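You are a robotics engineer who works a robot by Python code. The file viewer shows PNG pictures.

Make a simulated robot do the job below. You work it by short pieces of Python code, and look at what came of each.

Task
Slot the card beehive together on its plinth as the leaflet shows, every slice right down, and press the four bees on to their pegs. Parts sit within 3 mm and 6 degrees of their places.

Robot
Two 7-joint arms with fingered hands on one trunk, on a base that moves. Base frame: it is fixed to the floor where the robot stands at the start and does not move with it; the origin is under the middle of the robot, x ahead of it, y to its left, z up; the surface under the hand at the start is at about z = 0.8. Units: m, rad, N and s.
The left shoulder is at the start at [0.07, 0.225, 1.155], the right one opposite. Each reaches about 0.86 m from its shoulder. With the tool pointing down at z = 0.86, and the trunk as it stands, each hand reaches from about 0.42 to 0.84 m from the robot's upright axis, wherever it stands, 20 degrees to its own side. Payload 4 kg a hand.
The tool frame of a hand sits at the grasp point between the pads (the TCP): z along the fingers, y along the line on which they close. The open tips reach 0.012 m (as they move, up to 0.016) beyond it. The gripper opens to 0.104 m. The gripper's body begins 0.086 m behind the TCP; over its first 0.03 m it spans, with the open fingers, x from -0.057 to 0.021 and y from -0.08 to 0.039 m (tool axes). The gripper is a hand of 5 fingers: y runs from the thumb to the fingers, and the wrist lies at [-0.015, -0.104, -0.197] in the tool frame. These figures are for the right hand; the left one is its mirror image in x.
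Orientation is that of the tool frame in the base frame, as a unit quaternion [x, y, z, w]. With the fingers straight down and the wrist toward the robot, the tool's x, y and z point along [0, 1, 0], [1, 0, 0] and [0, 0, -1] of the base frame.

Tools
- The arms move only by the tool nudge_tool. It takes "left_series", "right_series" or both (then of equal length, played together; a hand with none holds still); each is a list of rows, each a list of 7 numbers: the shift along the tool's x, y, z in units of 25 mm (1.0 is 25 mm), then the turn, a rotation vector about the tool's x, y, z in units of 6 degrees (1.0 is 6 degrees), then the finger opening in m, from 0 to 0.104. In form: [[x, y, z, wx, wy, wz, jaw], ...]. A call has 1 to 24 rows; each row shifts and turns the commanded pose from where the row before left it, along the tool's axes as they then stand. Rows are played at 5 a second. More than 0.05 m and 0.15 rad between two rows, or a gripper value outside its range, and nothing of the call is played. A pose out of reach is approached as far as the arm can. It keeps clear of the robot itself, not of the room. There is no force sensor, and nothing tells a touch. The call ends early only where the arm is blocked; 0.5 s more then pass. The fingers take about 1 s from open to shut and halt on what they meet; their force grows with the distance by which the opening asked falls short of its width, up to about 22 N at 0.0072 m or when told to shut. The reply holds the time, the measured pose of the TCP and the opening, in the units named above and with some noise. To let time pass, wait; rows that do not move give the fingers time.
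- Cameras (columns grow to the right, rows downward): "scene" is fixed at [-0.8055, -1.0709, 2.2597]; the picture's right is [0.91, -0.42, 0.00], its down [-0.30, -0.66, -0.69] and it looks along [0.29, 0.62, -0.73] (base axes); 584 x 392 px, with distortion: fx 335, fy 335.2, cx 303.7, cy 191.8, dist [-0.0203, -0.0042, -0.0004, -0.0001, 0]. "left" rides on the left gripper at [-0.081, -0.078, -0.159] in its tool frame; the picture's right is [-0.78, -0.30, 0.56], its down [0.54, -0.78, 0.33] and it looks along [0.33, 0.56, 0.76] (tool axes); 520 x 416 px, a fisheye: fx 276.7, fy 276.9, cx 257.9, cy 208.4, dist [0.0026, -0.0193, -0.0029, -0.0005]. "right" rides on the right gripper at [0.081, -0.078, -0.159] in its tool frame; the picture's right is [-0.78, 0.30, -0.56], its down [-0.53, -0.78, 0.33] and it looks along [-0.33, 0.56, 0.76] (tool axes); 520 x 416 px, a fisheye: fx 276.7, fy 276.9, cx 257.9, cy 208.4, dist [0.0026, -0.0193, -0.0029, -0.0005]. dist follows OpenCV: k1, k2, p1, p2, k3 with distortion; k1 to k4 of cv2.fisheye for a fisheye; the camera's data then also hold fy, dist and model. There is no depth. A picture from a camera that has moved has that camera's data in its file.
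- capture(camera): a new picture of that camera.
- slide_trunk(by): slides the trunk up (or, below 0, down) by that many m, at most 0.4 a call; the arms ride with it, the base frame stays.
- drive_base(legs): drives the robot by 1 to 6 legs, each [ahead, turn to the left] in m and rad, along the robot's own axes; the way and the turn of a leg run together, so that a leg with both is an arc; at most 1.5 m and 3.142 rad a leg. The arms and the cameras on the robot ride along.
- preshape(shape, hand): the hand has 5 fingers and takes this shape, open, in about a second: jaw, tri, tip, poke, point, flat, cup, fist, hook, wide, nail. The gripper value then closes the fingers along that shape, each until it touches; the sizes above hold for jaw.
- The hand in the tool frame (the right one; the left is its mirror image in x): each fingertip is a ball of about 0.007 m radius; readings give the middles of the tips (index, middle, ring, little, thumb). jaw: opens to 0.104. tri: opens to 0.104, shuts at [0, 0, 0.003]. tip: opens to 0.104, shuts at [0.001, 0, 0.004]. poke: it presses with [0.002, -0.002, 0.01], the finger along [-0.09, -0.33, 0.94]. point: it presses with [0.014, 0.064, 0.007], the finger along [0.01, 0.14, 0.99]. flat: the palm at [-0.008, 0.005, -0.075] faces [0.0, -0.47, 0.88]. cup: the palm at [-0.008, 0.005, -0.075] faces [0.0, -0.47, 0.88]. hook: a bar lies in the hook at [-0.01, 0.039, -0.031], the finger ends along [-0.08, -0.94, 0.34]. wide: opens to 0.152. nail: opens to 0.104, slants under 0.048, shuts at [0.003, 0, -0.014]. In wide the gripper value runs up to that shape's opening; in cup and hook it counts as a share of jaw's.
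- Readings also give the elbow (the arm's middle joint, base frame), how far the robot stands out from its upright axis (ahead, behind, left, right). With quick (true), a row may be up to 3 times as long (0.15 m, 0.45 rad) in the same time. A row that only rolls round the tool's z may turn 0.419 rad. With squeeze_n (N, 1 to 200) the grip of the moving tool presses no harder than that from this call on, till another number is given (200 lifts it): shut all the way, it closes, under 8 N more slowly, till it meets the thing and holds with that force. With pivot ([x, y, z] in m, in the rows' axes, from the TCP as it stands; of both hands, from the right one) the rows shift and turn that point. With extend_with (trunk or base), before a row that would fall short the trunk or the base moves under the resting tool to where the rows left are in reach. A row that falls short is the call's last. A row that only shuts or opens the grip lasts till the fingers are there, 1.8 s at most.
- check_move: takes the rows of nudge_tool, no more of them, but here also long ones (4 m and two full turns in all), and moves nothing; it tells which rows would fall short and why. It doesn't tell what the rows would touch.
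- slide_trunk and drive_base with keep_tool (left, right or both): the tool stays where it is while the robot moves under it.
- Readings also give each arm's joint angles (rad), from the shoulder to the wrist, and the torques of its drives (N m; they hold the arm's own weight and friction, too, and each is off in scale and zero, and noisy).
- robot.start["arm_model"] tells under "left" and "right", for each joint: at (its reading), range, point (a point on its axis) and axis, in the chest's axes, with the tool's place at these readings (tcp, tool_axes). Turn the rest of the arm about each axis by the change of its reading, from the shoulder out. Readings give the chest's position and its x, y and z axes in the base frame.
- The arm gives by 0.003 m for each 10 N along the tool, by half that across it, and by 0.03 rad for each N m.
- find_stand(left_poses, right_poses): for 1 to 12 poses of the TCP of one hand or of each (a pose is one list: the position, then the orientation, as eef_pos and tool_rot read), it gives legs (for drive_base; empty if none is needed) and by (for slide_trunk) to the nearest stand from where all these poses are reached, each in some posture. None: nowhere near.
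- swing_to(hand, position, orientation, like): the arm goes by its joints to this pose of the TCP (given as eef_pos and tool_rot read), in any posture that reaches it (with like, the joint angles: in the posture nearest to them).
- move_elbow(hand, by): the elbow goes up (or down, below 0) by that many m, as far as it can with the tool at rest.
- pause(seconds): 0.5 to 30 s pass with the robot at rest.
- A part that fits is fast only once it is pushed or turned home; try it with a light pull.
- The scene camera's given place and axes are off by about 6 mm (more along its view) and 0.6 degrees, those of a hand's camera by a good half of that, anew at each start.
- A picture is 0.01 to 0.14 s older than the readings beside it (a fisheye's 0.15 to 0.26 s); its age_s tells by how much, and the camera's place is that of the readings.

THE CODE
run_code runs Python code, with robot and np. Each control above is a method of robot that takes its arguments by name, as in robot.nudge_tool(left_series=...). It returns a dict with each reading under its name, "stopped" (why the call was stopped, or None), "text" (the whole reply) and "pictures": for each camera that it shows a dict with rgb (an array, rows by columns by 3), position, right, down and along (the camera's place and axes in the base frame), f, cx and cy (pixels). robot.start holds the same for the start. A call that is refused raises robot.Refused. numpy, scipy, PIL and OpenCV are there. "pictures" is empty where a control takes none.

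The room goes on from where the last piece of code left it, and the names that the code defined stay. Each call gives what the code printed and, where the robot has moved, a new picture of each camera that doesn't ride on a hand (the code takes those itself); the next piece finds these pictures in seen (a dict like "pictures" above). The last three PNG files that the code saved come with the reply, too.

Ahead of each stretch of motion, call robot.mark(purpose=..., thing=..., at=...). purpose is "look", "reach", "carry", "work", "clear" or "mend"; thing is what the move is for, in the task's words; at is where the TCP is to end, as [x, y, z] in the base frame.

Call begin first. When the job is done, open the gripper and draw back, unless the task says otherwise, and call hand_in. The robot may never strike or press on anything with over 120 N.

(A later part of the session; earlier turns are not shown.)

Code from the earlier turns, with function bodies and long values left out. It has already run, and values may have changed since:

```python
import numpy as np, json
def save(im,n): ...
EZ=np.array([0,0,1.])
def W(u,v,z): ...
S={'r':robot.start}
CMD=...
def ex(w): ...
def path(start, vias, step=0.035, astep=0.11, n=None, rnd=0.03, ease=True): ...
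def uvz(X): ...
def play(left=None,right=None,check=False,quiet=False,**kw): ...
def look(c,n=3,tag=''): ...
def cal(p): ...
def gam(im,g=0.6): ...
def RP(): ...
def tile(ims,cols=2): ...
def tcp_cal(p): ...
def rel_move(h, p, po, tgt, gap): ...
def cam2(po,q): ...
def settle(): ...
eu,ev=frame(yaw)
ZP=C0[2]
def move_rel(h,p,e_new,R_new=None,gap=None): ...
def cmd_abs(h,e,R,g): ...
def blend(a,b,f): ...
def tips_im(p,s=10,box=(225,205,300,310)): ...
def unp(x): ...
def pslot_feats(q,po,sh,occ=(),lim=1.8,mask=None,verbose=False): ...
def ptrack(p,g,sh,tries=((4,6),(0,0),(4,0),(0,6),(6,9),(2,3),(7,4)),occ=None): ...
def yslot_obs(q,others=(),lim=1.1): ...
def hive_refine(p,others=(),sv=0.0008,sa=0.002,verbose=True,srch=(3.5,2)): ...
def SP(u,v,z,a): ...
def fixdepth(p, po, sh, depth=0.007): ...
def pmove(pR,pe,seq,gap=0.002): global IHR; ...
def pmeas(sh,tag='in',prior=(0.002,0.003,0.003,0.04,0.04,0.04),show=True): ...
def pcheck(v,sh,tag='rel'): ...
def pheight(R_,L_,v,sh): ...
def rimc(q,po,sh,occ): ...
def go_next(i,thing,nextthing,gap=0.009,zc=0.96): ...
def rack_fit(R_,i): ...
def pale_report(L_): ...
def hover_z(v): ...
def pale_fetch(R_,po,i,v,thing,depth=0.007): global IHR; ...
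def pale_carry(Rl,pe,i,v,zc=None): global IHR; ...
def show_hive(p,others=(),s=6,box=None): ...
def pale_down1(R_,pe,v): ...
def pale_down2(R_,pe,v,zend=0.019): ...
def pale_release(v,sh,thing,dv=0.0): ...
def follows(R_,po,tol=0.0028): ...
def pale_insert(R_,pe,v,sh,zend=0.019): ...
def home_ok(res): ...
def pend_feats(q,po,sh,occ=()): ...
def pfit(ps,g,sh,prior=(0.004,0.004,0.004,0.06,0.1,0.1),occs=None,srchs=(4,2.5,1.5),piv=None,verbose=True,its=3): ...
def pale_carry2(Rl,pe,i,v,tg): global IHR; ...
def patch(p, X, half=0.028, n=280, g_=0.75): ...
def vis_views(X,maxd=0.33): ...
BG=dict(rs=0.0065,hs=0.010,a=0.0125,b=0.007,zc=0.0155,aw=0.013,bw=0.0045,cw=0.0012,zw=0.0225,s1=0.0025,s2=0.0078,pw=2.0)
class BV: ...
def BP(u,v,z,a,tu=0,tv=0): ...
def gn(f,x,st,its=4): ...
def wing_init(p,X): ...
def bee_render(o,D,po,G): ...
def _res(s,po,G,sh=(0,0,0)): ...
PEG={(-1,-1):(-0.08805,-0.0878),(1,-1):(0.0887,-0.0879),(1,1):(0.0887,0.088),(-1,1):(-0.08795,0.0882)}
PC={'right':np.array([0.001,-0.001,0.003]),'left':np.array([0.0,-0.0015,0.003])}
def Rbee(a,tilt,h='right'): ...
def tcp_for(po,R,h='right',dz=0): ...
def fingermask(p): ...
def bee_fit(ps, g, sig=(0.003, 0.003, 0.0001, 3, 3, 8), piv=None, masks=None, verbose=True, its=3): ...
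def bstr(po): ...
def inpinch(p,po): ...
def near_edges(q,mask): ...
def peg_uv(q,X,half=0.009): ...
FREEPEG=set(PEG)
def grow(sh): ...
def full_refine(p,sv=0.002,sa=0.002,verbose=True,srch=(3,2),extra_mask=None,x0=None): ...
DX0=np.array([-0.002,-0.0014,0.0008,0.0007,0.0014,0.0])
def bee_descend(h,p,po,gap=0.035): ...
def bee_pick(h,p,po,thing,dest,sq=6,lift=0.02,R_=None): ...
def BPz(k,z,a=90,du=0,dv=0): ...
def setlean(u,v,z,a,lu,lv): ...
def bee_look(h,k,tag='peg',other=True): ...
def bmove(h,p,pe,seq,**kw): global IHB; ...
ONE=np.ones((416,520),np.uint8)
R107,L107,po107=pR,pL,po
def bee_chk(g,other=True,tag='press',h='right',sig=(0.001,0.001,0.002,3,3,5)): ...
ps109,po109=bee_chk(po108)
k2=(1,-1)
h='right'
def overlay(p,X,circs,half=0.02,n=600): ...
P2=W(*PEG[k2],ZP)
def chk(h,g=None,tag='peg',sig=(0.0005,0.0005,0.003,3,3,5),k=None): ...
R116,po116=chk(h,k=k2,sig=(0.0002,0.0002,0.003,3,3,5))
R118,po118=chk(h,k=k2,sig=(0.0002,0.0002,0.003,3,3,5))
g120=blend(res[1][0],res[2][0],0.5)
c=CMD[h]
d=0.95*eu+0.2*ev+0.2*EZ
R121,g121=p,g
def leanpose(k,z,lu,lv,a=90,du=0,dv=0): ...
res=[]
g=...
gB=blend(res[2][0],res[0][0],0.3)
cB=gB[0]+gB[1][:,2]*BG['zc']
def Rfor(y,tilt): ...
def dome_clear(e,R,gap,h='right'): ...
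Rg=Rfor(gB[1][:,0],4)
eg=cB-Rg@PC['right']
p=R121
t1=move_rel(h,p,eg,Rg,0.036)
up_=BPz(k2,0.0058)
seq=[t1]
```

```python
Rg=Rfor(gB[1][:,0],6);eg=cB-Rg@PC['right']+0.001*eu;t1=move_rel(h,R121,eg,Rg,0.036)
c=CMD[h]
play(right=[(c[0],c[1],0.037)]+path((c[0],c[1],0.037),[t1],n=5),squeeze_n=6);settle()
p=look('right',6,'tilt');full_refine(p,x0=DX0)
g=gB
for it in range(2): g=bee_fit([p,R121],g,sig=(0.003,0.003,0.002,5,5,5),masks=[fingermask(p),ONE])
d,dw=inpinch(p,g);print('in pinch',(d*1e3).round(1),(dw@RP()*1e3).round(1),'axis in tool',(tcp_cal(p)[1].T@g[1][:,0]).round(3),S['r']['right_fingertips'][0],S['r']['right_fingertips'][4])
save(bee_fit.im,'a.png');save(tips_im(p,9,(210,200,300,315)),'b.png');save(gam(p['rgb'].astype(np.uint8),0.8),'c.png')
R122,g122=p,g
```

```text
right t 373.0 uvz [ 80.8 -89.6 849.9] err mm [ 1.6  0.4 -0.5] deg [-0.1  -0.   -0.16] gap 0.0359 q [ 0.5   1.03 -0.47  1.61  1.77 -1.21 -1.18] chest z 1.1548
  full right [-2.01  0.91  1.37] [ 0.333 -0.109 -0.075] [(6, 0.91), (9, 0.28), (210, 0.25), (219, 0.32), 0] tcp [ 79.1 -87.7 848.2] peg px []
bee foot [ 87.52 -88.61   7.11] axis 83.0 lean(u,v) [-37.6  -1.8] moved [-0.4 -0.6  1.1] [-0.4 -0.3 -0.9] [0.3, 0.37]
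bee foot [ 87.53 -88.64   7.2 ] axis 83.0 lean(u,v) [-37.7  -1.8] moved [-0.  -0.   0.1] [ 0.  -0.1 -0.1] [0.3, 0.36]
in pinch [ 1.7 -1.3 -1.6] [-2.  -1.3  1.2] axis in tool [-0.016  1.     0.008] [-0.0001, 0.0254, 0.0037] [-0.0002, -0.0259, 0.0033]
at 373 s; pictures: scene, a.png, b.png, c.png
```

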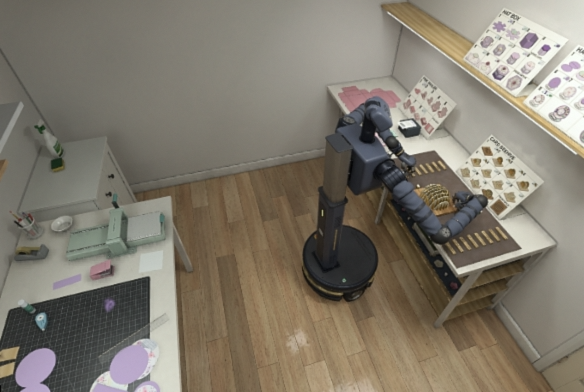

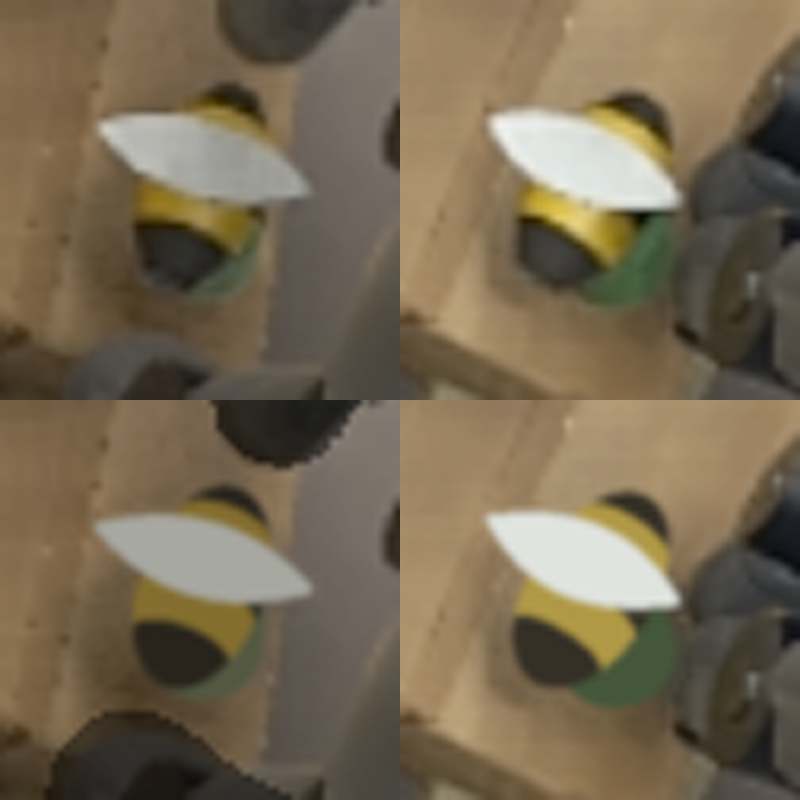

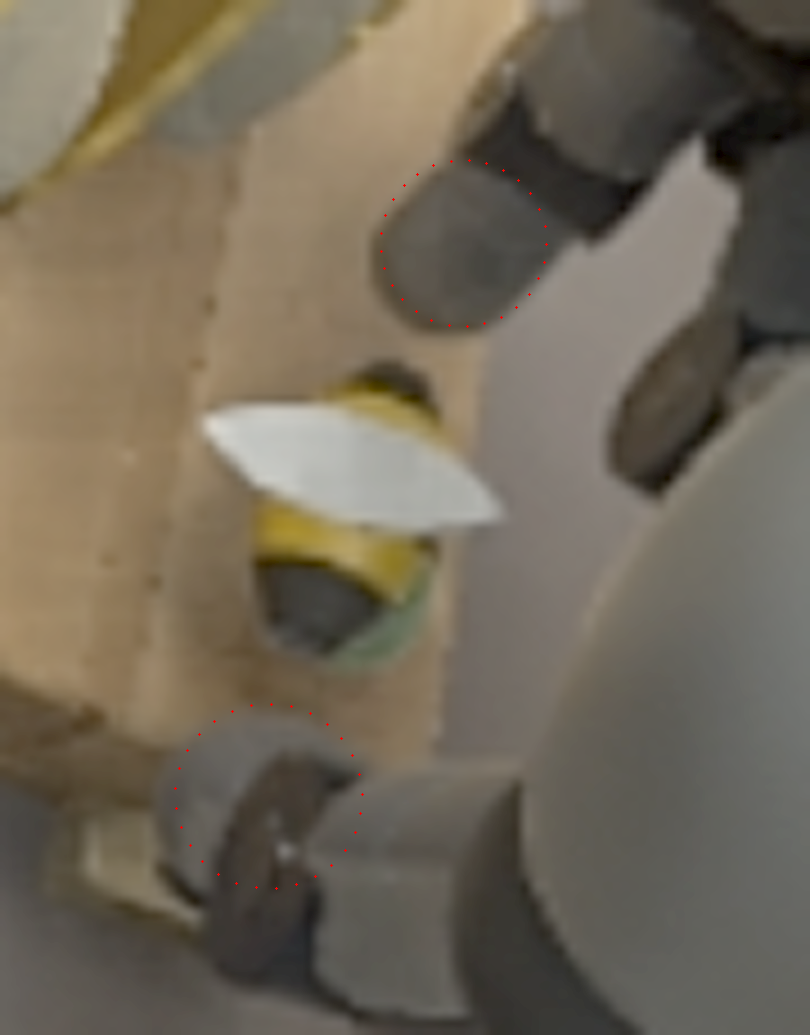

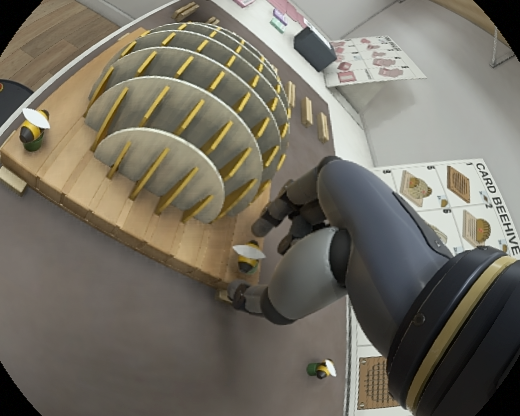

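```python
c=CMD[h];dlt=-0.0014*eu-0.0007*ev+0.0008*EZ
play(right=[(c[0]+dlt*0.6,c[1],0.033),(c[0]+dlt,c[1],0.030)]);settle()
p=look('right',6,'tilt');full_refine(p,x0=DX0)
g=g122
g=bee_fit([p,R122,R121],g,sig=(0.003,0.003,0.002,5,5,5),masks=[fingermask(p),fingermask(R122),ONE])
d,dw=inpinch(p,g);print('in pinch',(d*1e3).round(1),(dw@RP()*1e3).round(1),'axis in tool',(tcp_cal(p)[1].T@g[1][:,0]).round(3),S['r']['right_fingertips'][0],S['r']['right_fingertips'][4])
save(tips_im(p,9,(210,200,300,315)),'b.png')
R123,g123=p,g
```

```text
right t 374.4 uvz [ 78.6 -90.1 849.4] err mm [ 0.8  0.7 -1.8] deg [-0.09  0.11 -0.16] gap 0.0284 q [ 0.5   1.03 -0.47  1.61  1.77 -1.21 -1.18] chest z 1.1548
  full right [-0.92 -0.09  2.04] [ 0.33  -0.069 -0.081] [(7, 0.75), (10, 0.32), (210, 0.23), (219, 0.33), 0] tcp [ 77.2 -88.5 848.6] peg px []
bee foot [ 87.05 -88.6    7.68] axis 83.5 lean(u,v) [-37.3  -2.6] moved [-0.4 -0.2  0.6] [0.5 0.5 0.6] [0.53, 0.31, 0.38]
in pinch [ 0.1 -0.4 -1.5] [-0.4 -0.6  1.4] axis in tool [-0.01   1.    -0.002] [0.0, 0.0222, 0.0041] [-0.0001, -0.0228, 0.0026]
at 375 s; pictures: scene, b.png
```

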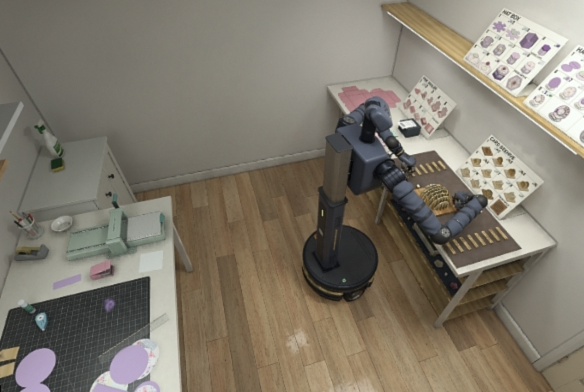

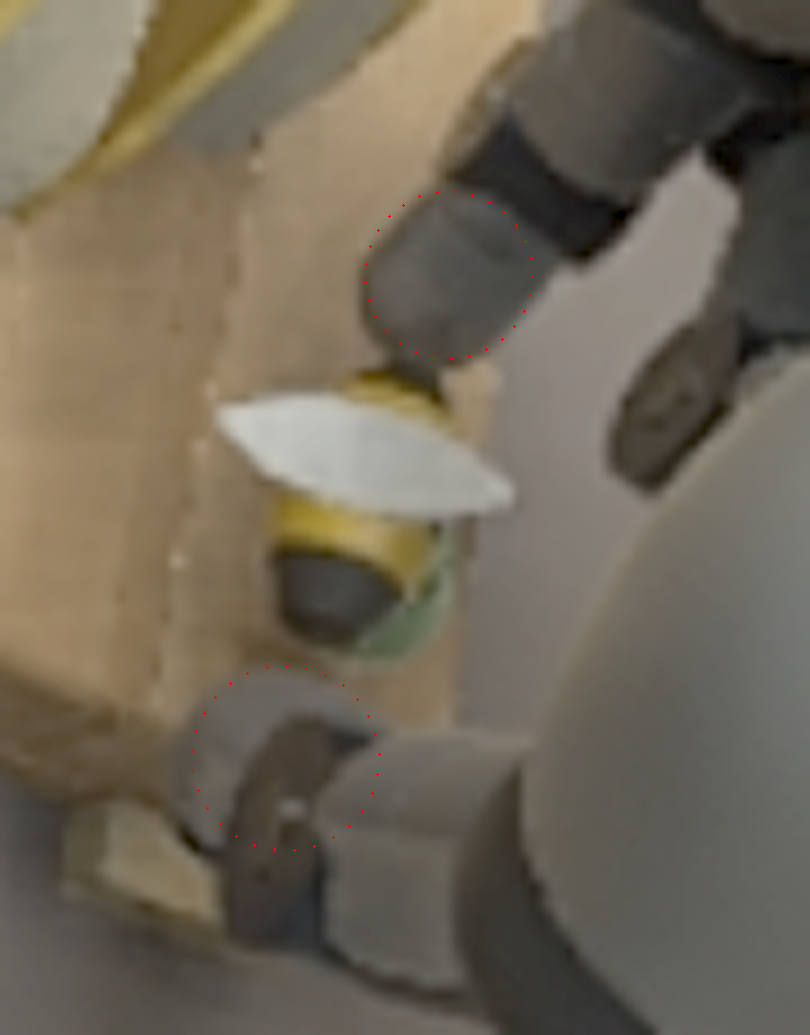

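```python
c=CMD[h]
play(right=[(c[0],c[1],0.0)],squeeze_n=6);settle()
p=look('right',6,'tilt');full_refine(p,x0=DX0)
g=bee_fit([p],g123,sig=(0.002,0.002,0.001,6,6,6))
d,dw=inpinch(p,g);print('in pinch',(d*1e3).round(1),(dw@RP()*1e3).round(1),'axis in tool',(tcp_cal(p)[1].T@g[1][:,0]).round(3),S['r']['right_fingertips'][0],S['r']['right_fingertips'][4])
save(bee_fit.im,'a.png');save(tips_im(p,9,(210,200,300,315)),'b.png')
R124,g124=p,g
```

```text
right t 376.1 uvz [ 78.7 -90.1 849.5] err mm [ 0.9  0.7 -1.7] deg [-0.09  0.11 -0.16] gap 0.0241 q [ 0.5   1.03 -0.47  1.61  1.77 -1.21 -1.18] chest z 1.1548
  full right [-0.96  0.06  2.21] [ 0.33  -0.066 -0.085] [(7, 0.74), (10, 0.32), (210, 0.23), (217, 0.33), 0] tcp [ 77.2 -88.4 848.6] peg px []
bee foot [ 86.96 -89.18   7.64] axis 80.1 lean(u,v) [-39.    3.8] moved [-0.6  1.2 -0.5] [-5.2 -2.4 -3.7] [0.34]
in pinch [ 0.6  0.1 -1.1] [-0.7  0.   1.1] axis in tool [-0.06   0.994  0.087] [-0.0004, 0.0168, 0.0039] [0.001, -0.0165, 0.0034]
at 377 s; pictures: scene, a.png, b.png
```

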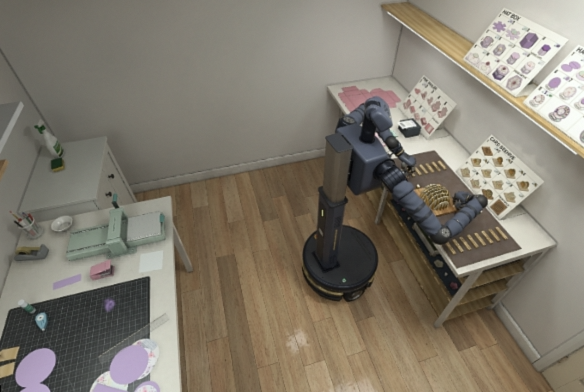

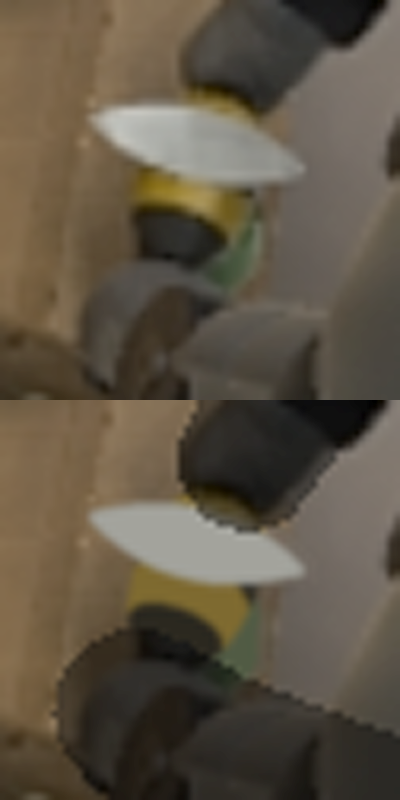

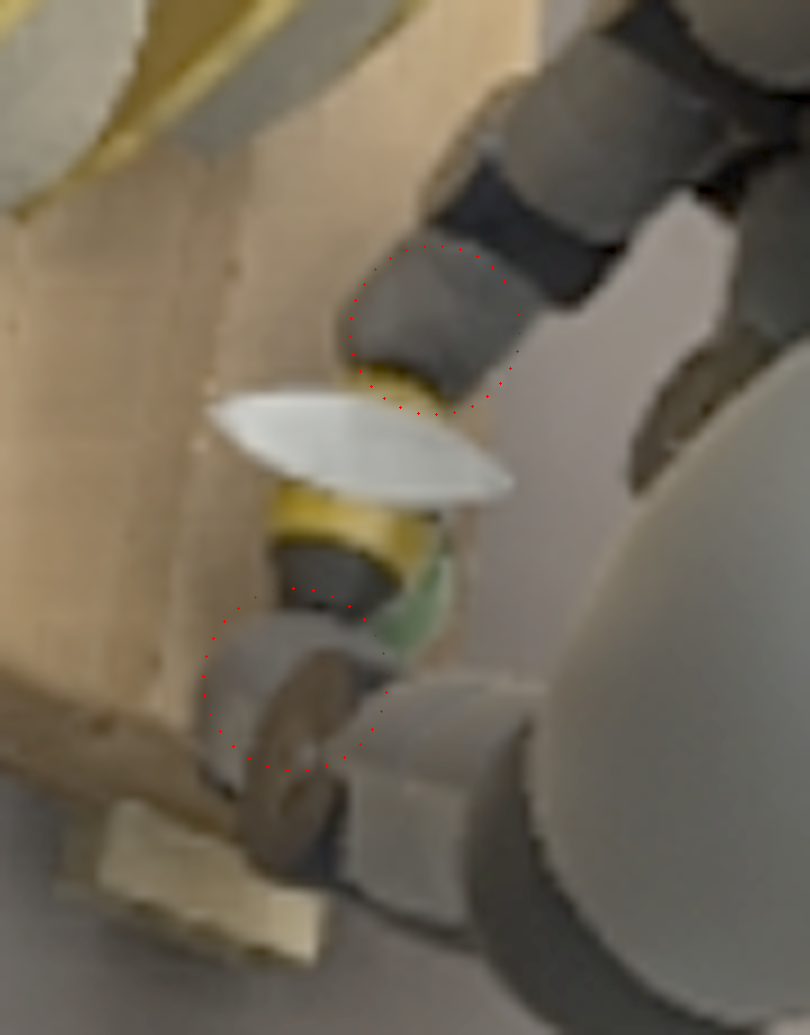

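```python
pe=blend(g123,g124,0.85);p=R124;IHB=cam2(pe,cal(p))
fin=BPz(k2,0.0135)
a1=(pe[0]+0.003*(-0.45*eu+0.9*EZ),pe[1]);a2=(pe[0]-0.001*eu+0.0085*EZ,blend(pe,fin,0.1)[1])
mid=[(W(*PEG[k2],ZP+0.017),blend(pe,fin,f)[1]) for f in (0.25,0.43,0.61,0.78,0.92)]
seq=[a1,a2]+mid+[(fin[0]+0.001*EZ,fin[1]),fin]
ps=[rel_move(h,p,pe,t,0.0) for t in seq]
print([dome_clear(x[0],x[1],0.02).min() for x in ps]);print(RP().T@ps[-1][1])
r=play(right=ps,check=True)
if 'every row is in reach' in r['text']:
    play(right=ps);settle()
    R125,_,g125=bee_look(h,k2,other=False);FREEPEG.discard(k2)
    po125=bee_fit([R125],g125,sig=(0.0015,0.0015,0.0007,5,5,5))
    print('in pinch',(inpinch(R125,po125)[0]*1e3).round(1),S['r']['right_fingertips'][0],S['r']['right_fingertips'][4])
    save(bee_fit.im,'a.png');save(overlay(R125,P2+0.014*EZ,[(P2,0.0025,(255,0,0)),(P2+0.008*EZ,0.0025,(0,0,255))],half=0.025),'b.png');save(gam(R125['rgb'].astype(np.uint8),0.8),'c.png')
```

```text
[np.float64(16.0), np.float64(19.0), np.float64(23.0), np.float64(25.0), np.float64(27.0), np.float64(28.0), np.float64(29.0), np.float64(29.0), np.float64(29.0)]
[[-0.80014548  0.00262086 -0.59980025]
 [-0.05057928  0.99613388  0.07182644]
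 [ 0.59766959  0.08780907 -0.79691946]]
every row is in reach
right fingertips at the last pose, as now bent (base frame): [[0.525, -0.295, 0.856], [0.563, -0.324, 0.896], [0.581, -0.331, 0.892], [0.592, -0.333, 0.889], [0.521, -0.329, 0.854]]
right t 378.6 uvz [ 93.6 -89.2 856.5] err mm [ 1.6  0.7 -3.3] deg [-0.04  0.22 -0.28] gap 0.0207 q [ 1.11  0.54 -0.78  0.51  1.73 -2.02 -1.24] chest z 1.1548
  full right [ 0.11 -1.08  2.06] [0.151 0.073 0.121] [(1, 0.21), 0, (73, 0.21), (232, 0.26), (2, 0.92)] tcp [ 92.8 -87.7 857.2] peg px [[-0.17, 0.35]]
pred foot [ 90.12 -88.05  13.46] axis 89.6 lean(u,v) [-0.1  0.1]
bee foot [ 90.11 -88.05  13.46] axis 89.6 lean(u,v) [-0.   0.1] moved [-0. -0.  0.] [0. 0. 0.] [0.03]
in pinch [ 0.5 -0.1 -1.2] [-0.0004, 0.0168, 0.0039] [0.001, -0.0165, 0.0034]
at 379 s; pictures: scene, a.png, b.png, c.png
```

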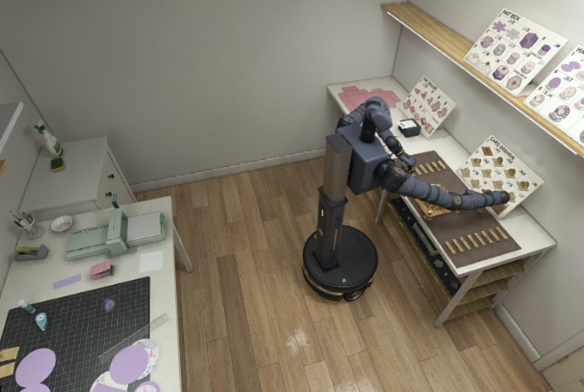

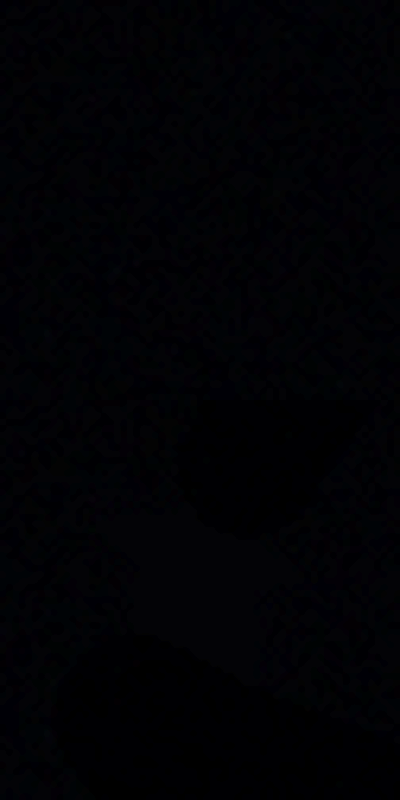

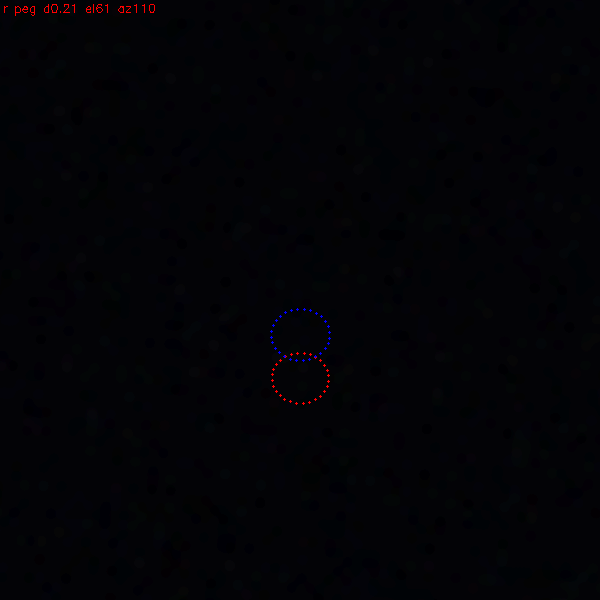

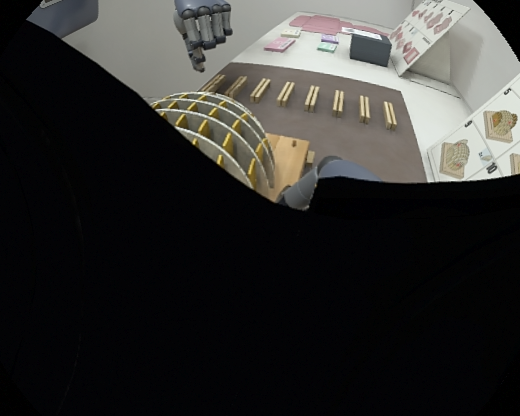

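```python
pe=g125;p=R125
tg=leanpose(k2,0.0125,-13,0)
ps=[rel_move(h,p,pe,blend(pe,tg,f),0.0) for f in (0.3,0.7,1)]
play(right=ps);settle()
R126,_,g126=bee_look(h,k2,other=False);FREEPEG.discard(k2)
po126=bee_fit([R126],g126,sig=(0.0015,0.0015,0.0007,5,5,5))
print('in pinch',(inpinch(R126,po126)[0]*1e3).round(1),S['r']['right_fingertips'][0],S['r']['right_fingertips'][4],S['r']['right_joint torques'])
save(bee_fit.im,'a.png');save(overlay(R126,P2+0.014*EZ,[(P2,0.0025,(255,0,0)),(P2+0.008*EZ,0.0025,(0,0,255))],half=0.025),'b.png');save(gam(R126['rgb'].astype(np.uint8),0.8),'c.png')
```

```text
right t 380.2 uvz [ 87.9 -89.2 855.6] err mm [ 1.3  0.6 -3.4] deg [ 0.34  0.12 -0.15] gap 0.0207 q [ 0.95  0.71 -0.69  0.95  1.76 -1.84 -1.18] chest z 1.1548
  full right [-0.21  0.05  2.24] [ 0.179 -0.056 -0.077] [(1, 3.38), (10, 0.23), (213, 0.25), (340, 0.33), (2, 0.83)] tcp [ 88.2 -87.8 856.2] peg px [[-0.13, 0.34]]
pred foot [ 89.46 -87.98  12.29] axis 90.3 lean(u,v) [-12.8  -0.4]
bee foot [ 89.84 -86.62  11.13] axis 90.2 lean(u,v) [-13.8  -1.7] moved [ 0.1  1.  -1.2] [ 1.3 -1.1 -0.2] [0.37]
in pinch [-0.2  0.8 -0. ] [-0.0004, 0.0168, 0.0039] [0.001, -0.0165, 0.0034] [16.45, 4.84, 4.67, 2.79, 0.88, -0.08, 0.02]
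at 381 s; pictures: scene, a.png, b.png, c.png
```

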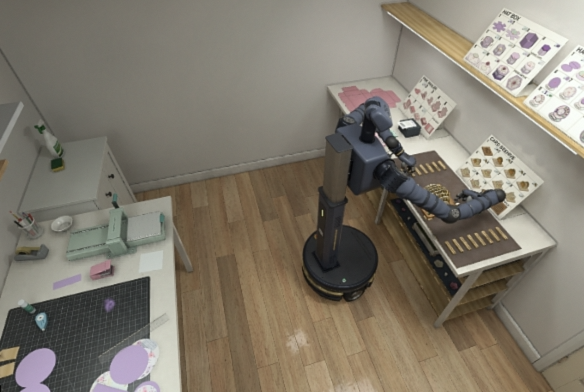

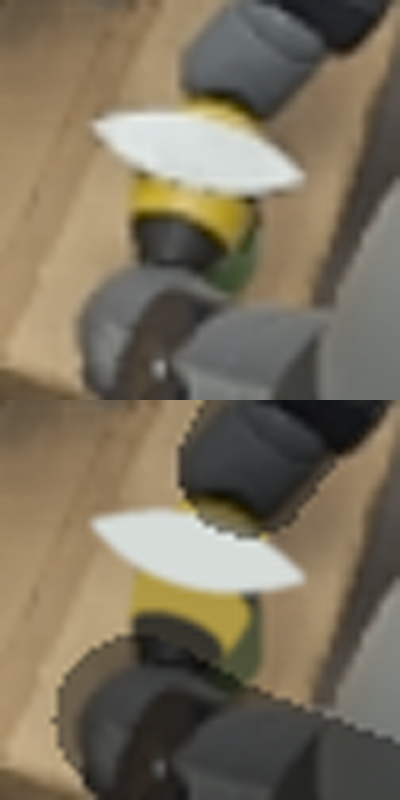

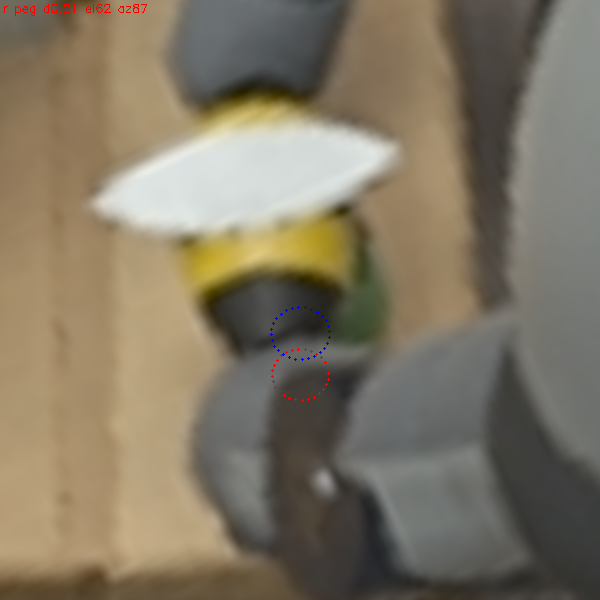

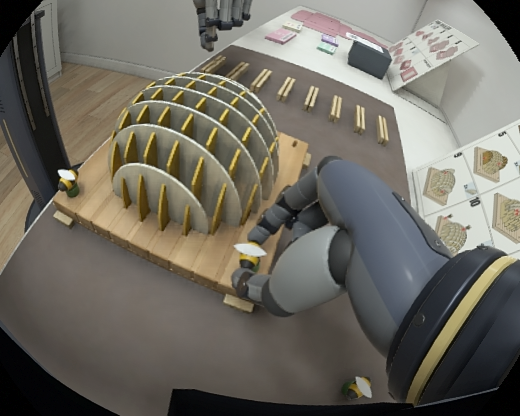

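```python
pe=blend(g126,po126,0.55);p=R126;IHB=cam2(pe,cal(p));e0,R0=tcp_cal(p);cB=pe[0]+pe[1][:,2]*BG['zc'];off=R0.T@(cB-e0)
ps=[]
for z,l,rot in((0.0100,-12.5,0.5),(0.0085,-11.5,1.5),(0.007,-10,3),(0.0058,-7.5,4.5),(0.0046,-4.5,5.5),(0.0036,-2,6),(0.003,-0.5,6)):
    t=leanpose(k2,z,l,0);Rn=ex(ev*np.radians(rot))@ex(eu*np.radians(-0.8))@R0
    ps.append(move_rel(h,p,t[0]+t[1][:,2]*BG['zc']-Rn@off,Rn,0.0))
play(right=ps);settle()
R127,po127=chk(h,g=leanpose(k2,0.003,-2,0),k=k2,sig=(0.0015,0.0007,0.001,5,5,5));save(gam(R127['rgb'].astype(np.uint8),0.8),'c.png')
```

```text
right t 382.3 uvz [ 89.7 -89.3 848.6] err mm [ 0.2  1.  -1.9] deg [ 0.09 -0.01 -0.31] gap 0.0203 q [ 1.01  0.63 -0.74  0.76  1.73 -1.92 -1.2 ] chest z 1.1548
  full right [0.3  0.29 2.67] [ 0.198 -0.089 -0.116] [(1, 0.14), (10, 0.34), (215, 0.29), (341, 0.34), (2, 1.46)] tcp [ 91.  -88.4 848.2] peg px [[-0.39, 0.57]]
pred foot [ 90.59 -88.21   3.59] axis 90.1 lean(u,v) [-7.7 -0.1]
bee foot [ 88.02 -87.93   2.44] axis 91.1 lean(u,v) [-0.1  1. ] moved [-0.1  0.3 -0.6] [-1.   1.9  1.1] [0.42]
in pinch [0.  1.1 1. ] [-0.0004, 0.0168, 0.0039] [0.0009, -0.0168, 0.0025] 0.0203 [16.86, 4.57, 4.58, 3.23, 0.86, 0.01, -0.02]
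at 383 s; pictures: scene, b.png, a.png, c.png
```

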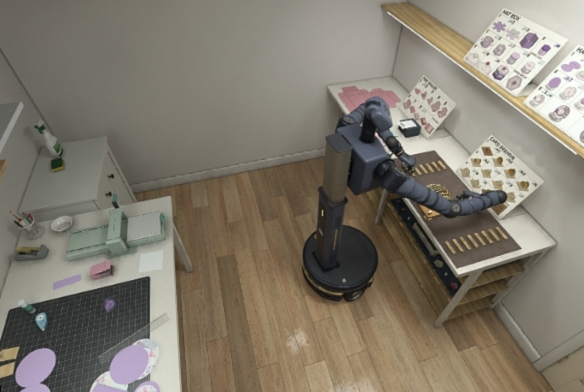

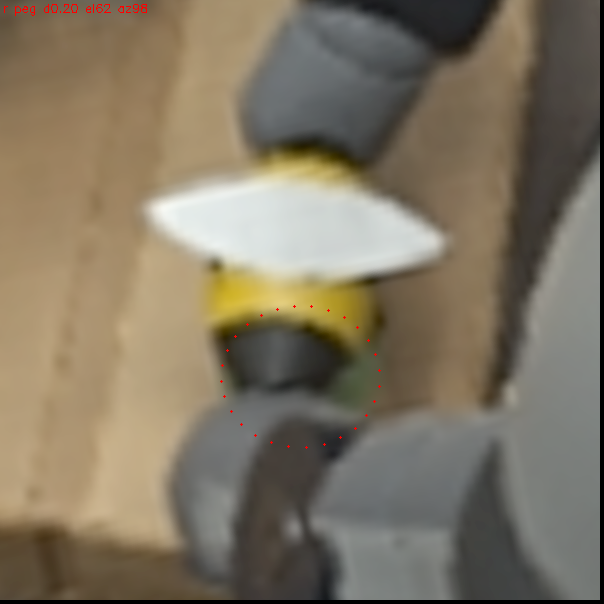

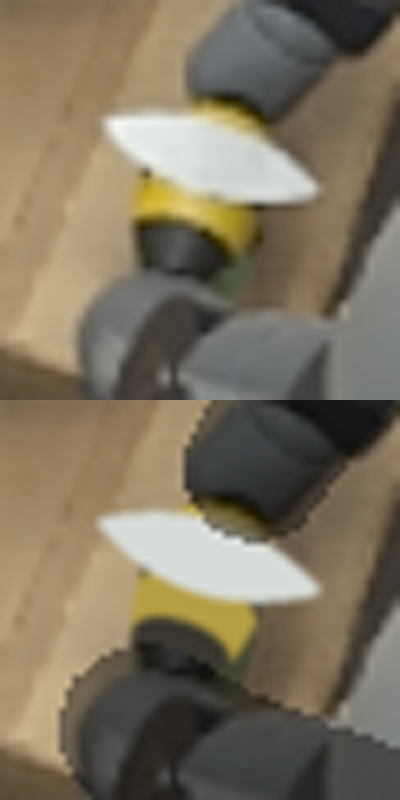

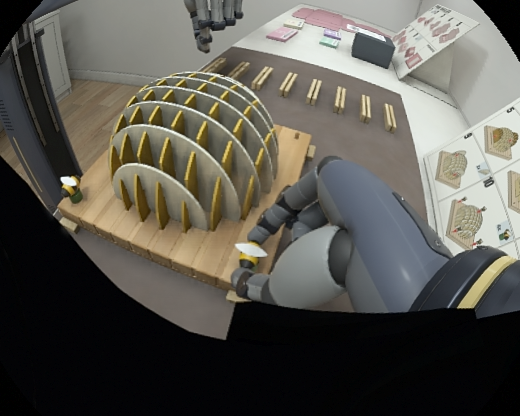

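```python
c=CMD[h];p=R127
PT={'right':np.array([0.0015,-0.0012,0.004]),'left':np.array([-0.0008,-0.001,0.004])}
Rq=Rbee(90,0);over=W(*PEG[k2],ZP+0.0355)-Rq@PT[h]
t=move_rel(h,p,over,Rq,0.03);t=(t[0],cmd_abs(h,over,Rq,0.03)[1],0.03)
print(uvz(t[0])*1e3,uvz(cmd_abs(h,over,Rq,0.03)[0])*1e3)
dn=c[0]-0.0028*EZ
play(right=[(c[0]-0.0015*EZ,c[1],0.0),(dn,c[1],0.0),(dn,c[1],0.0),(dn+0.001*EZ,c[1],0.0),(dn+0.001*EZ,c[1],0.036)],quiet=True)
robot.mark(purpose='work',thing='second bee',at=(over-0.006*EZ).tolist())
c=CMD[h]
ps=[(c[0]+(t[0]-c[0])*f,blend((c[0],c[1]),(t[0],t[1]),fr)[1],g_) for f,fr,g_ in((0.25,0.04,0.036),(0.55,0.22,0.036),(0.8,0.44,0.036),(0.95,0.66,0.034),(1,0.87,0.03),(1,1,0.02),(1,1,0.002))]
play(right=ps,squeeze_n=200);settle()
def top_chk(h,k,g,tag='top',sig=(0.0003,0.0003,0.002,2,2,6)):
    p=look(h,5,tag);full_refine(p,x0=DX0 if h=='right' else np.zeros(6))
    po=bee_fit([p],g,sig=sig);ft=np.array(p['read'][h+'_fingertips']);e,R=tcp_cal(p);P=W(*PEG[k],ZP)
    print('tips-peg',[((e+R@f-P)@RP()*1e3).round(1) for f in ft[[0,4]]],'PT',((e+R@PT[h]-P)@RP()*1e3).round(1),ft[0],ft[4],p['read'][h+'_joint torques'])
    save(tile([overlay(p,P+0.018*EZ,[(P,0.007,(255,0,0))],half=0.028)]),'b.png');save(bee_fit.im,'a.png');return p,po
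R128,po128=top_chk(h,k2,BPz(k2,0.0015))
```

```text
[ 88.83691923 -88.54132343 868.18036002] [ 90.17596075 -87.18846429 866.29491883]
right t 388.0 uvz [ 89.9 -88.4 865.5] err mm [ 1.1 -0.  -2.7] deg [ 0.14  0.26 -0.11] gap 0.0002 q [ 0.76  0.93 -0.62  1.48  1.68 -1.48 -1.13] chest z 1.155
  full right [-0.84 -0.26  0.58] [ 0.299  0.064 -0.124] [(3, 0.94), (11, 0.21), (262, 0.19), (335, 0.33), 0] tcp [ 89.2 -86.2 865.5] peg px []
bee foot [ 88.54 -87.9    0.85] axis 91.5 lean(u,v) [-0.6  0.3] moved [-0.3  0.1 -0.7] [-0.3 -0.6  1.5] [0.34]
tips-peg [array([-1. ,  5.2, 35.5]), array([ 2.7, -3.4, 37.1])] PT [-1.   0.5 35.2] [0.0014 0.0035 0.0037] [-0.0022 -0.0051  0.0021] [12.69, 7.29, 6.35, 1.97, 0.74, 0.41, 0.09]
at 388 s; pictures: scene, b.png, a.png
```

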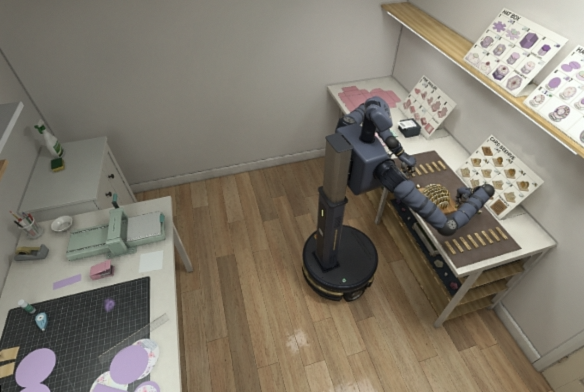

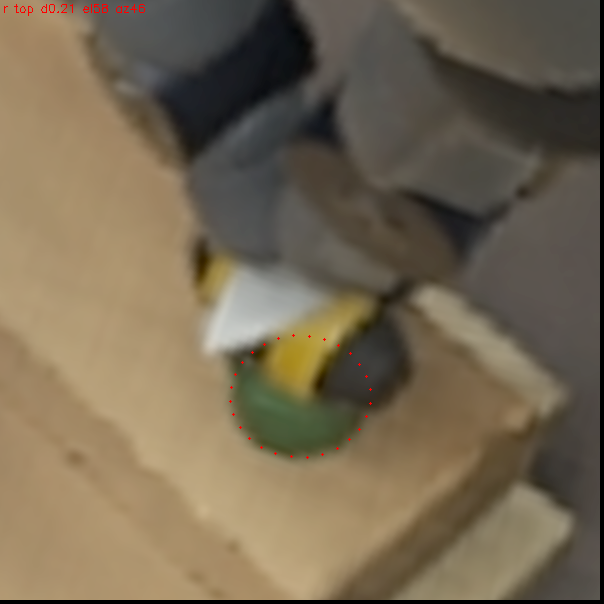

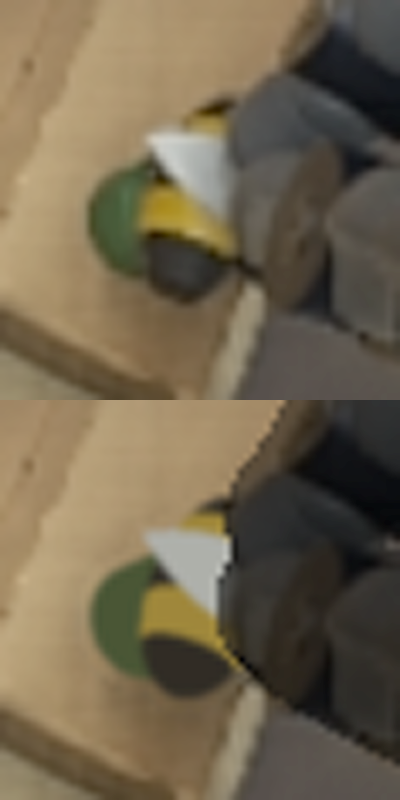

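```python
c=CMD[h];top2=list(c);off=0.0005*eu-0.0007*ev
ps=[(c[0]+off*min(1,d/0.003)-d*EZ,c[1],0.0055) for d in (0.001,0.004,0.007,0.0095,0.012,0.014,0.0155)]
play(right=ps);settle()
R129,po129=top_chk(h,k2,po128,tag='press')
```

```text
right t 390.4 uvz [ 91.4 -87.7 861. ] err mm [2.2 1.2 8.3] deg [ 0.12 -0.08  0.  ] gap 0.004 q [ 0.75  0.93 -0.62  1.47  1.67 -1.46 -1.14] chest z 1.1555
  full right [ 0.03 -0.66  0.48] [ 0.248 -0.036 -0.083] [(3, 1.14), (11, 0.3), (260, 0.19), (339, 0.37), 0] tcp [ 90.1 -85.9 859.2] peg px []
bee foot [ 88.13 -87.81   0.62] axis 92.0 lean(u,v) [0.8 0.2] moved [-0.   0.1 -0.2] [0.  1.4 0.5] [0.36]
tips-peg [array([ 1.3, 12.4, 28.7]), array([  1.2, -10.4,  29.8])] PT [-0.1  0.8 28.8] [0.0001 0.0104 0.0042] [ 0.0002 -0.0124  0.0029] [5.92, 5.67, 1.56, 0.24, -0.77, -0.02, -0.11]
at 391 s; pictures: scene, b.png, a.png
```

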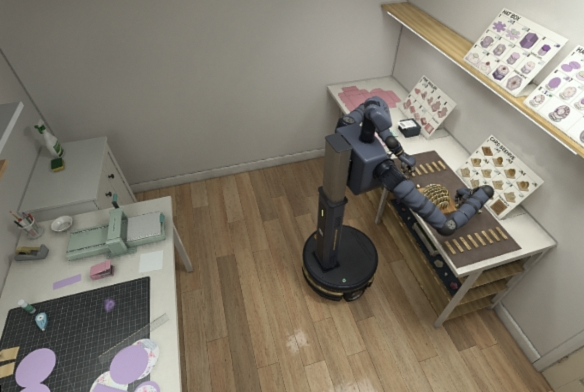

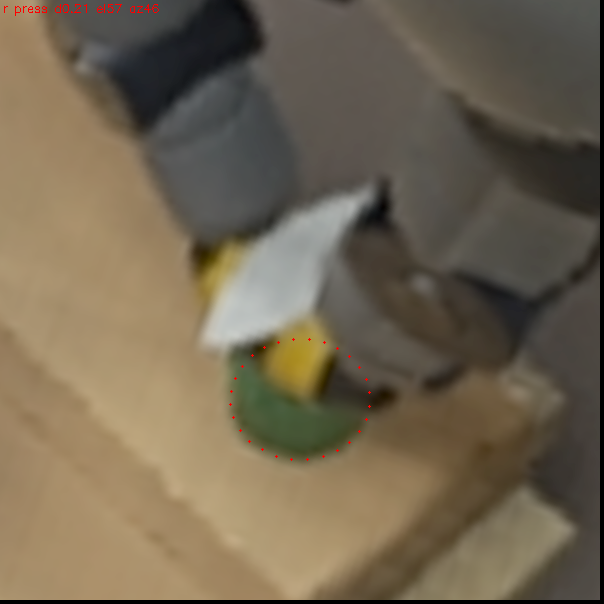

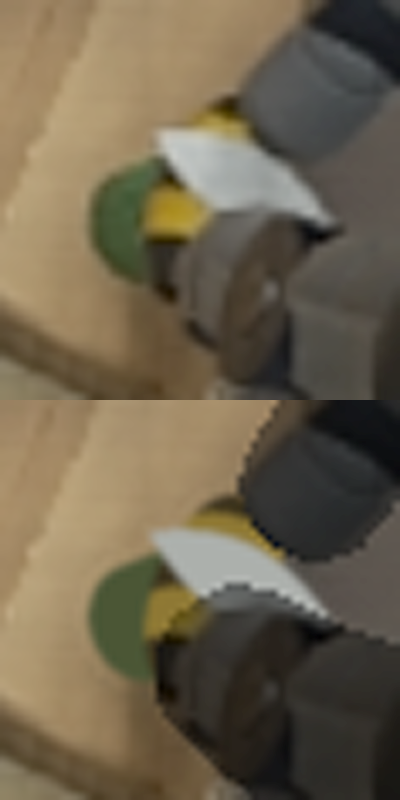

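```python
c=CMD[h]
play(right=[(c[0]-d*EZ-0.0005*eu*d/0.004,c[1],0.0055) for d in (0.0015,0.003,0.004)]);settle()
R130,po130=top_chk(h,k2,po129,tag='press')
def jac(h,r):
    m=robot.start['arm_model'][h];q=np.array(r[h+'_joint angles']);P=np.array(m['point'],float);A=np.array(m['axis'],float);t=np.array(m['tcp'],float)
    for i in range(7):
        R=ex(A[i]*(q[i]-m['at'][i]))
        for j in range(i+1,7): P[j]=P[i]+R@(P[j]-P[i]);A[j]=R@A[j]
        t=P[i]+R@(t-P[i])
    return np.array([np.cross(A[i],t-P[i]) for i in range(7)])
def force(h,r0,r1):
    J=jac(h,r1);dt=np.array(r1[h+'_joint torques'])-np.array(r0[h+'_joint torques']);w=np.array([1,1,1,1,2,2,2.])
    return (np.linalg.lstsq(J*w[:,None],dt*w,rcond=None)[0]@RP()).round(1)
print(force(h,R128['read'],R129['read']),force(h,R128['read'],R130['read']),force(h,R107['read'],ps109[0]['read']),force(h,R116['read'],R118['read']))
```

```text
right t 391.6 uvz [ 92.7 -88.1 858.4] err mm [4.  0.6 9.7] deg [ 0.21 -0.43 -0.23] gap 0.012 q [ 0.74  0.93 -0.62  1.46  1.67 -1.46 -1.15] chest z 1.1556
  full right [-0.56 -0.92  1.84] [ 0.332 -0.004 -0.229] [(3, 1.01), (11, 0.22), (250, 0.21), (337, 0.37), 0] tcp [ 90.  -86.6 857.7] peg px []
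bee foot [ 88.27 -87.77   0.69] axis 91.8 lean(u,v) [0.1 0.2] moved [-0.1  0.   0.1] [ 0.  -0.7 -0.2] [0.32]
tips-peg [array([ 0.4, 11.7, 28.4]), array([ 3. , -9.4, 29. ])] PT [-0.2  0.1 27.4] [0.0009 0.0104 0.003 ] [-0.0017 -0.0107  0.0023] [3.98, 5.48, -0.31, 0.27, -0.78, -0.4, -0.09]
[  0.3   1.  -15.1] [ -1.7   1.4 -18.3] [  2.1   1.7 -21. ] [ 0.6  1.4 -4.9]
at 392 s; pictures: scene, b.png, a.png
```

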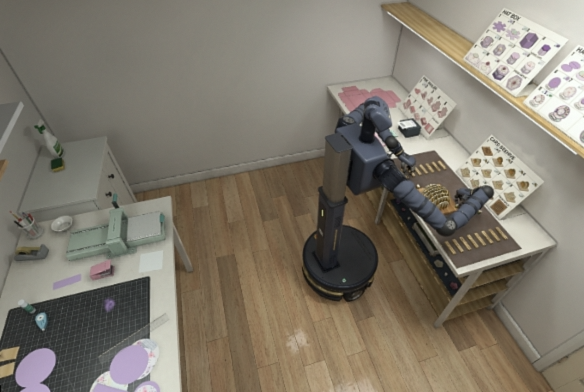

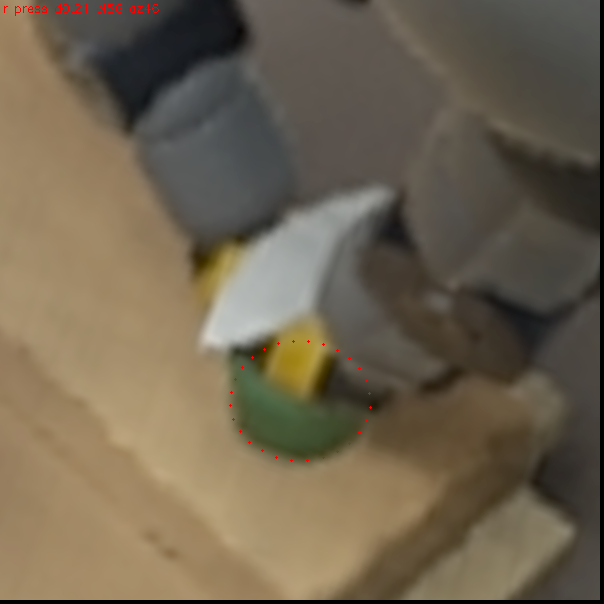

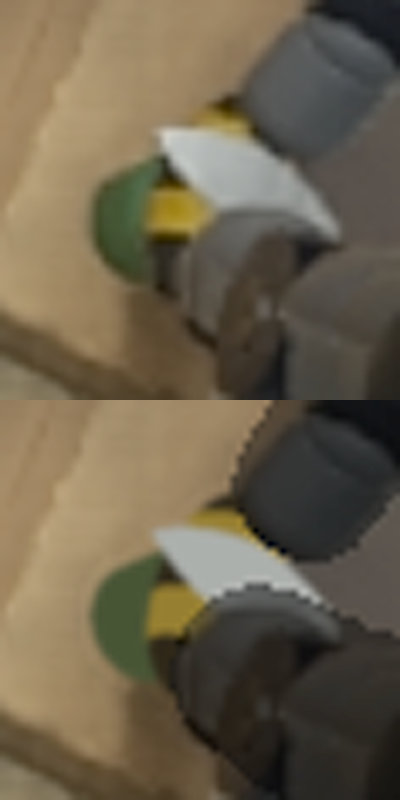

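```python
c=CMD[h];Rc=c[1];up=top2[0]-0.004*EZ-0.0006*ev;g2=top2[0]-0.0188*EZ-0.00065*ev
ps=[(c[0]+0.007*EZ,Rc,0.0055),(up,Rc,0.0055),(up,Rc,0.035),(up-0.005*EZ,Rc,0.035),(up-0.011*EZ,Rc,0.033),(g2,Rc,0.031)]
play(right=ps);settle()
R131,po131=chk(h,g=po130,k=k2,tag='open',sig=(0.0003,0.0003,0.002,2,2,6))
```

```text
right t 394.8 uvz [ 90.1 -89.3 847. ] err mm [ 1.2 -0.3 -2.4] deg [ 0.01  0.04 -0.11] gap 0.0314 q [ 0.73  0.92 -0.62  1.46  1.67 -1.45 -1.16] chest z 1.1555
  full right [-1.43 -1.04  1.61] [ 0.259  0.035 -0.101] [(2, 1.06), (11, 0.24), (249, 0.21), (313, 0.33), 0] tcp [ 89.4 -86.9 846.6] peg px []
pred foot [ 98.14 -88.08   4.27] axis 87.4 lean(u,v) [-34.9   4.2]
bee foot [ 88.18 -87.62   0.77] axis 90.8 lean(u,v) [ 0.9 -0.4] moved [ 0.1 -0.   0.1] [ 0.6  0.8 -1.1] [0.28]
in pinch [ 0.2  0.5 -0.5] [0.0001, 0.0217, 0.0037] [-0.0003, -0.0233, 0.0035] 0.0312 [13.13, 7.74, 6.27, 2.4, 0.64, 0.36, -0.03]
at 395 s; pictures: scene, b.png, a.png
```

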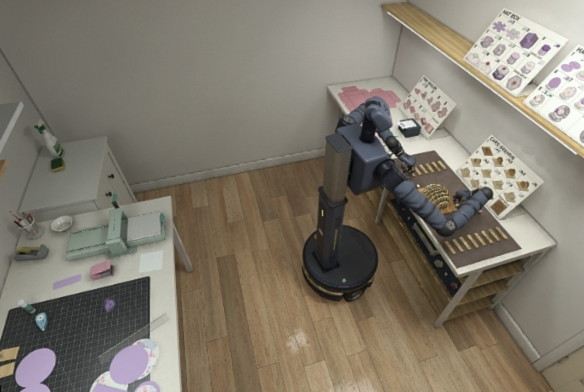

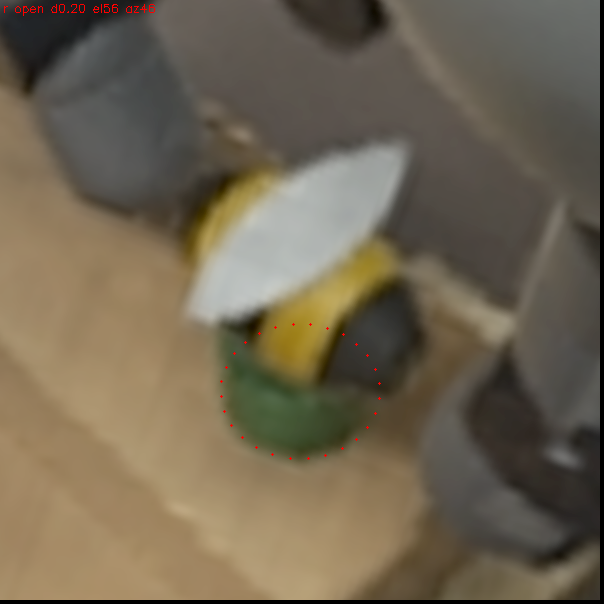

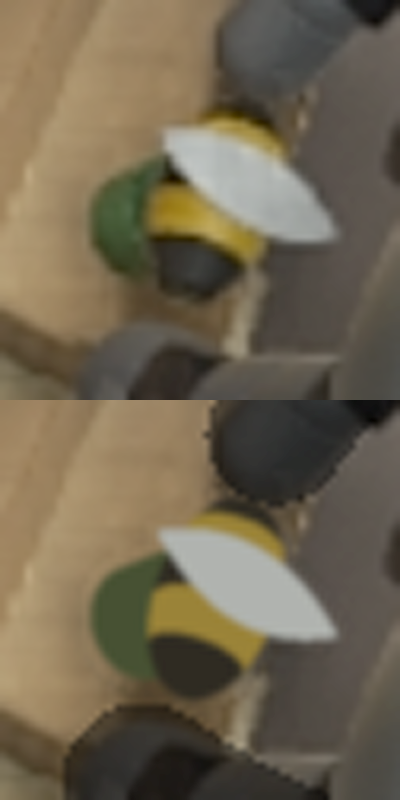

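```python
c=CMD[h]
r=play(right=[(c[0],c[1],0.014)],squeeze_n=1.5,quiet=True);print(r['right_fingertips'][0],r['right_fingertips'][4],r['right_finger_gap'])
R132=look(h,5,'pinch');full_refine(R132,x0=DX0);po132=bee_fit([R132],po131,sig=(0.0003,0.0003,0.002,2,2,6))
play(right=[(c[0]+d*EZ-0.0004*eu*d/0.0035,c[1],0.014) for d in (0.0012,0.0024,0.0035)]);settle()
R133,po133=chk(h,g=po132,k=k2,tag='pull',sig=(0.0003,0.0003,0.003,3,3,6))
save(tile([patch(p,P2+0.014*EZ,0.025,500) for p in (R131,R132,R133)],3),'c.png')
```

```text
[0.0, 0.0171, 0.0041] [0.0001, -0.0187, 0.003] 0.0197
  full right [-1.15 -1.18  1.74] [ 0.264 -0.011 -0.09 ] [(3, 0.97), (11, 0.2), (245, 0.2), (313, 0.33), 0] tcp [ 89.4 -87.3 846.3] peg px []
bee foot [ 87.92 -87.87   0.57] axis 91.5 lean(u,v) [1.9 0.6] moved [ 0.   0.  -0.2] [-1.   1.   0.8] [0.28]
right t 397.1 uvz [ 89.8 -88.6 850.3] err mm [ 1.4  0.4 -2.6] deg [ 0.01  0.04 -0.11] gap 0.0189 q [ 0.73  0.93 -0.62  1.47  1.67 -1.45 -1.15] chest z 1.1554
  full right [-0.92 -0.55  0.95] [ 0.287 -0.048 -0.101] [(3, 1.14), (11, 0.22), (248, 0.21), (318, 0.34), 0] tcp [ 88.8 -87.2 849.1] peg px []
pred foot [ 97.53 -88.35   6.77] axis 87.4 lean(u,v) [-34.9   4.2]
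bee foot [ 88.27 -88.     0.51] axis 91.1 lean(u,v) [0.7 1. ] moved [ 0.  -0.  -0.1] [-0.4 -1.2 -0.4] [0.3]
in pinch [-0.2  0.7  2.4] [0.0, 0.0171, 0.0041] [-0.0006, -0.0186, 0.0028] 0.0189 [14.03, 7.21, 6.94, 3.05, 1.12, 0.33, 0.11]
at 398 s; pictures: scene, b.png, a.png, c.png
```

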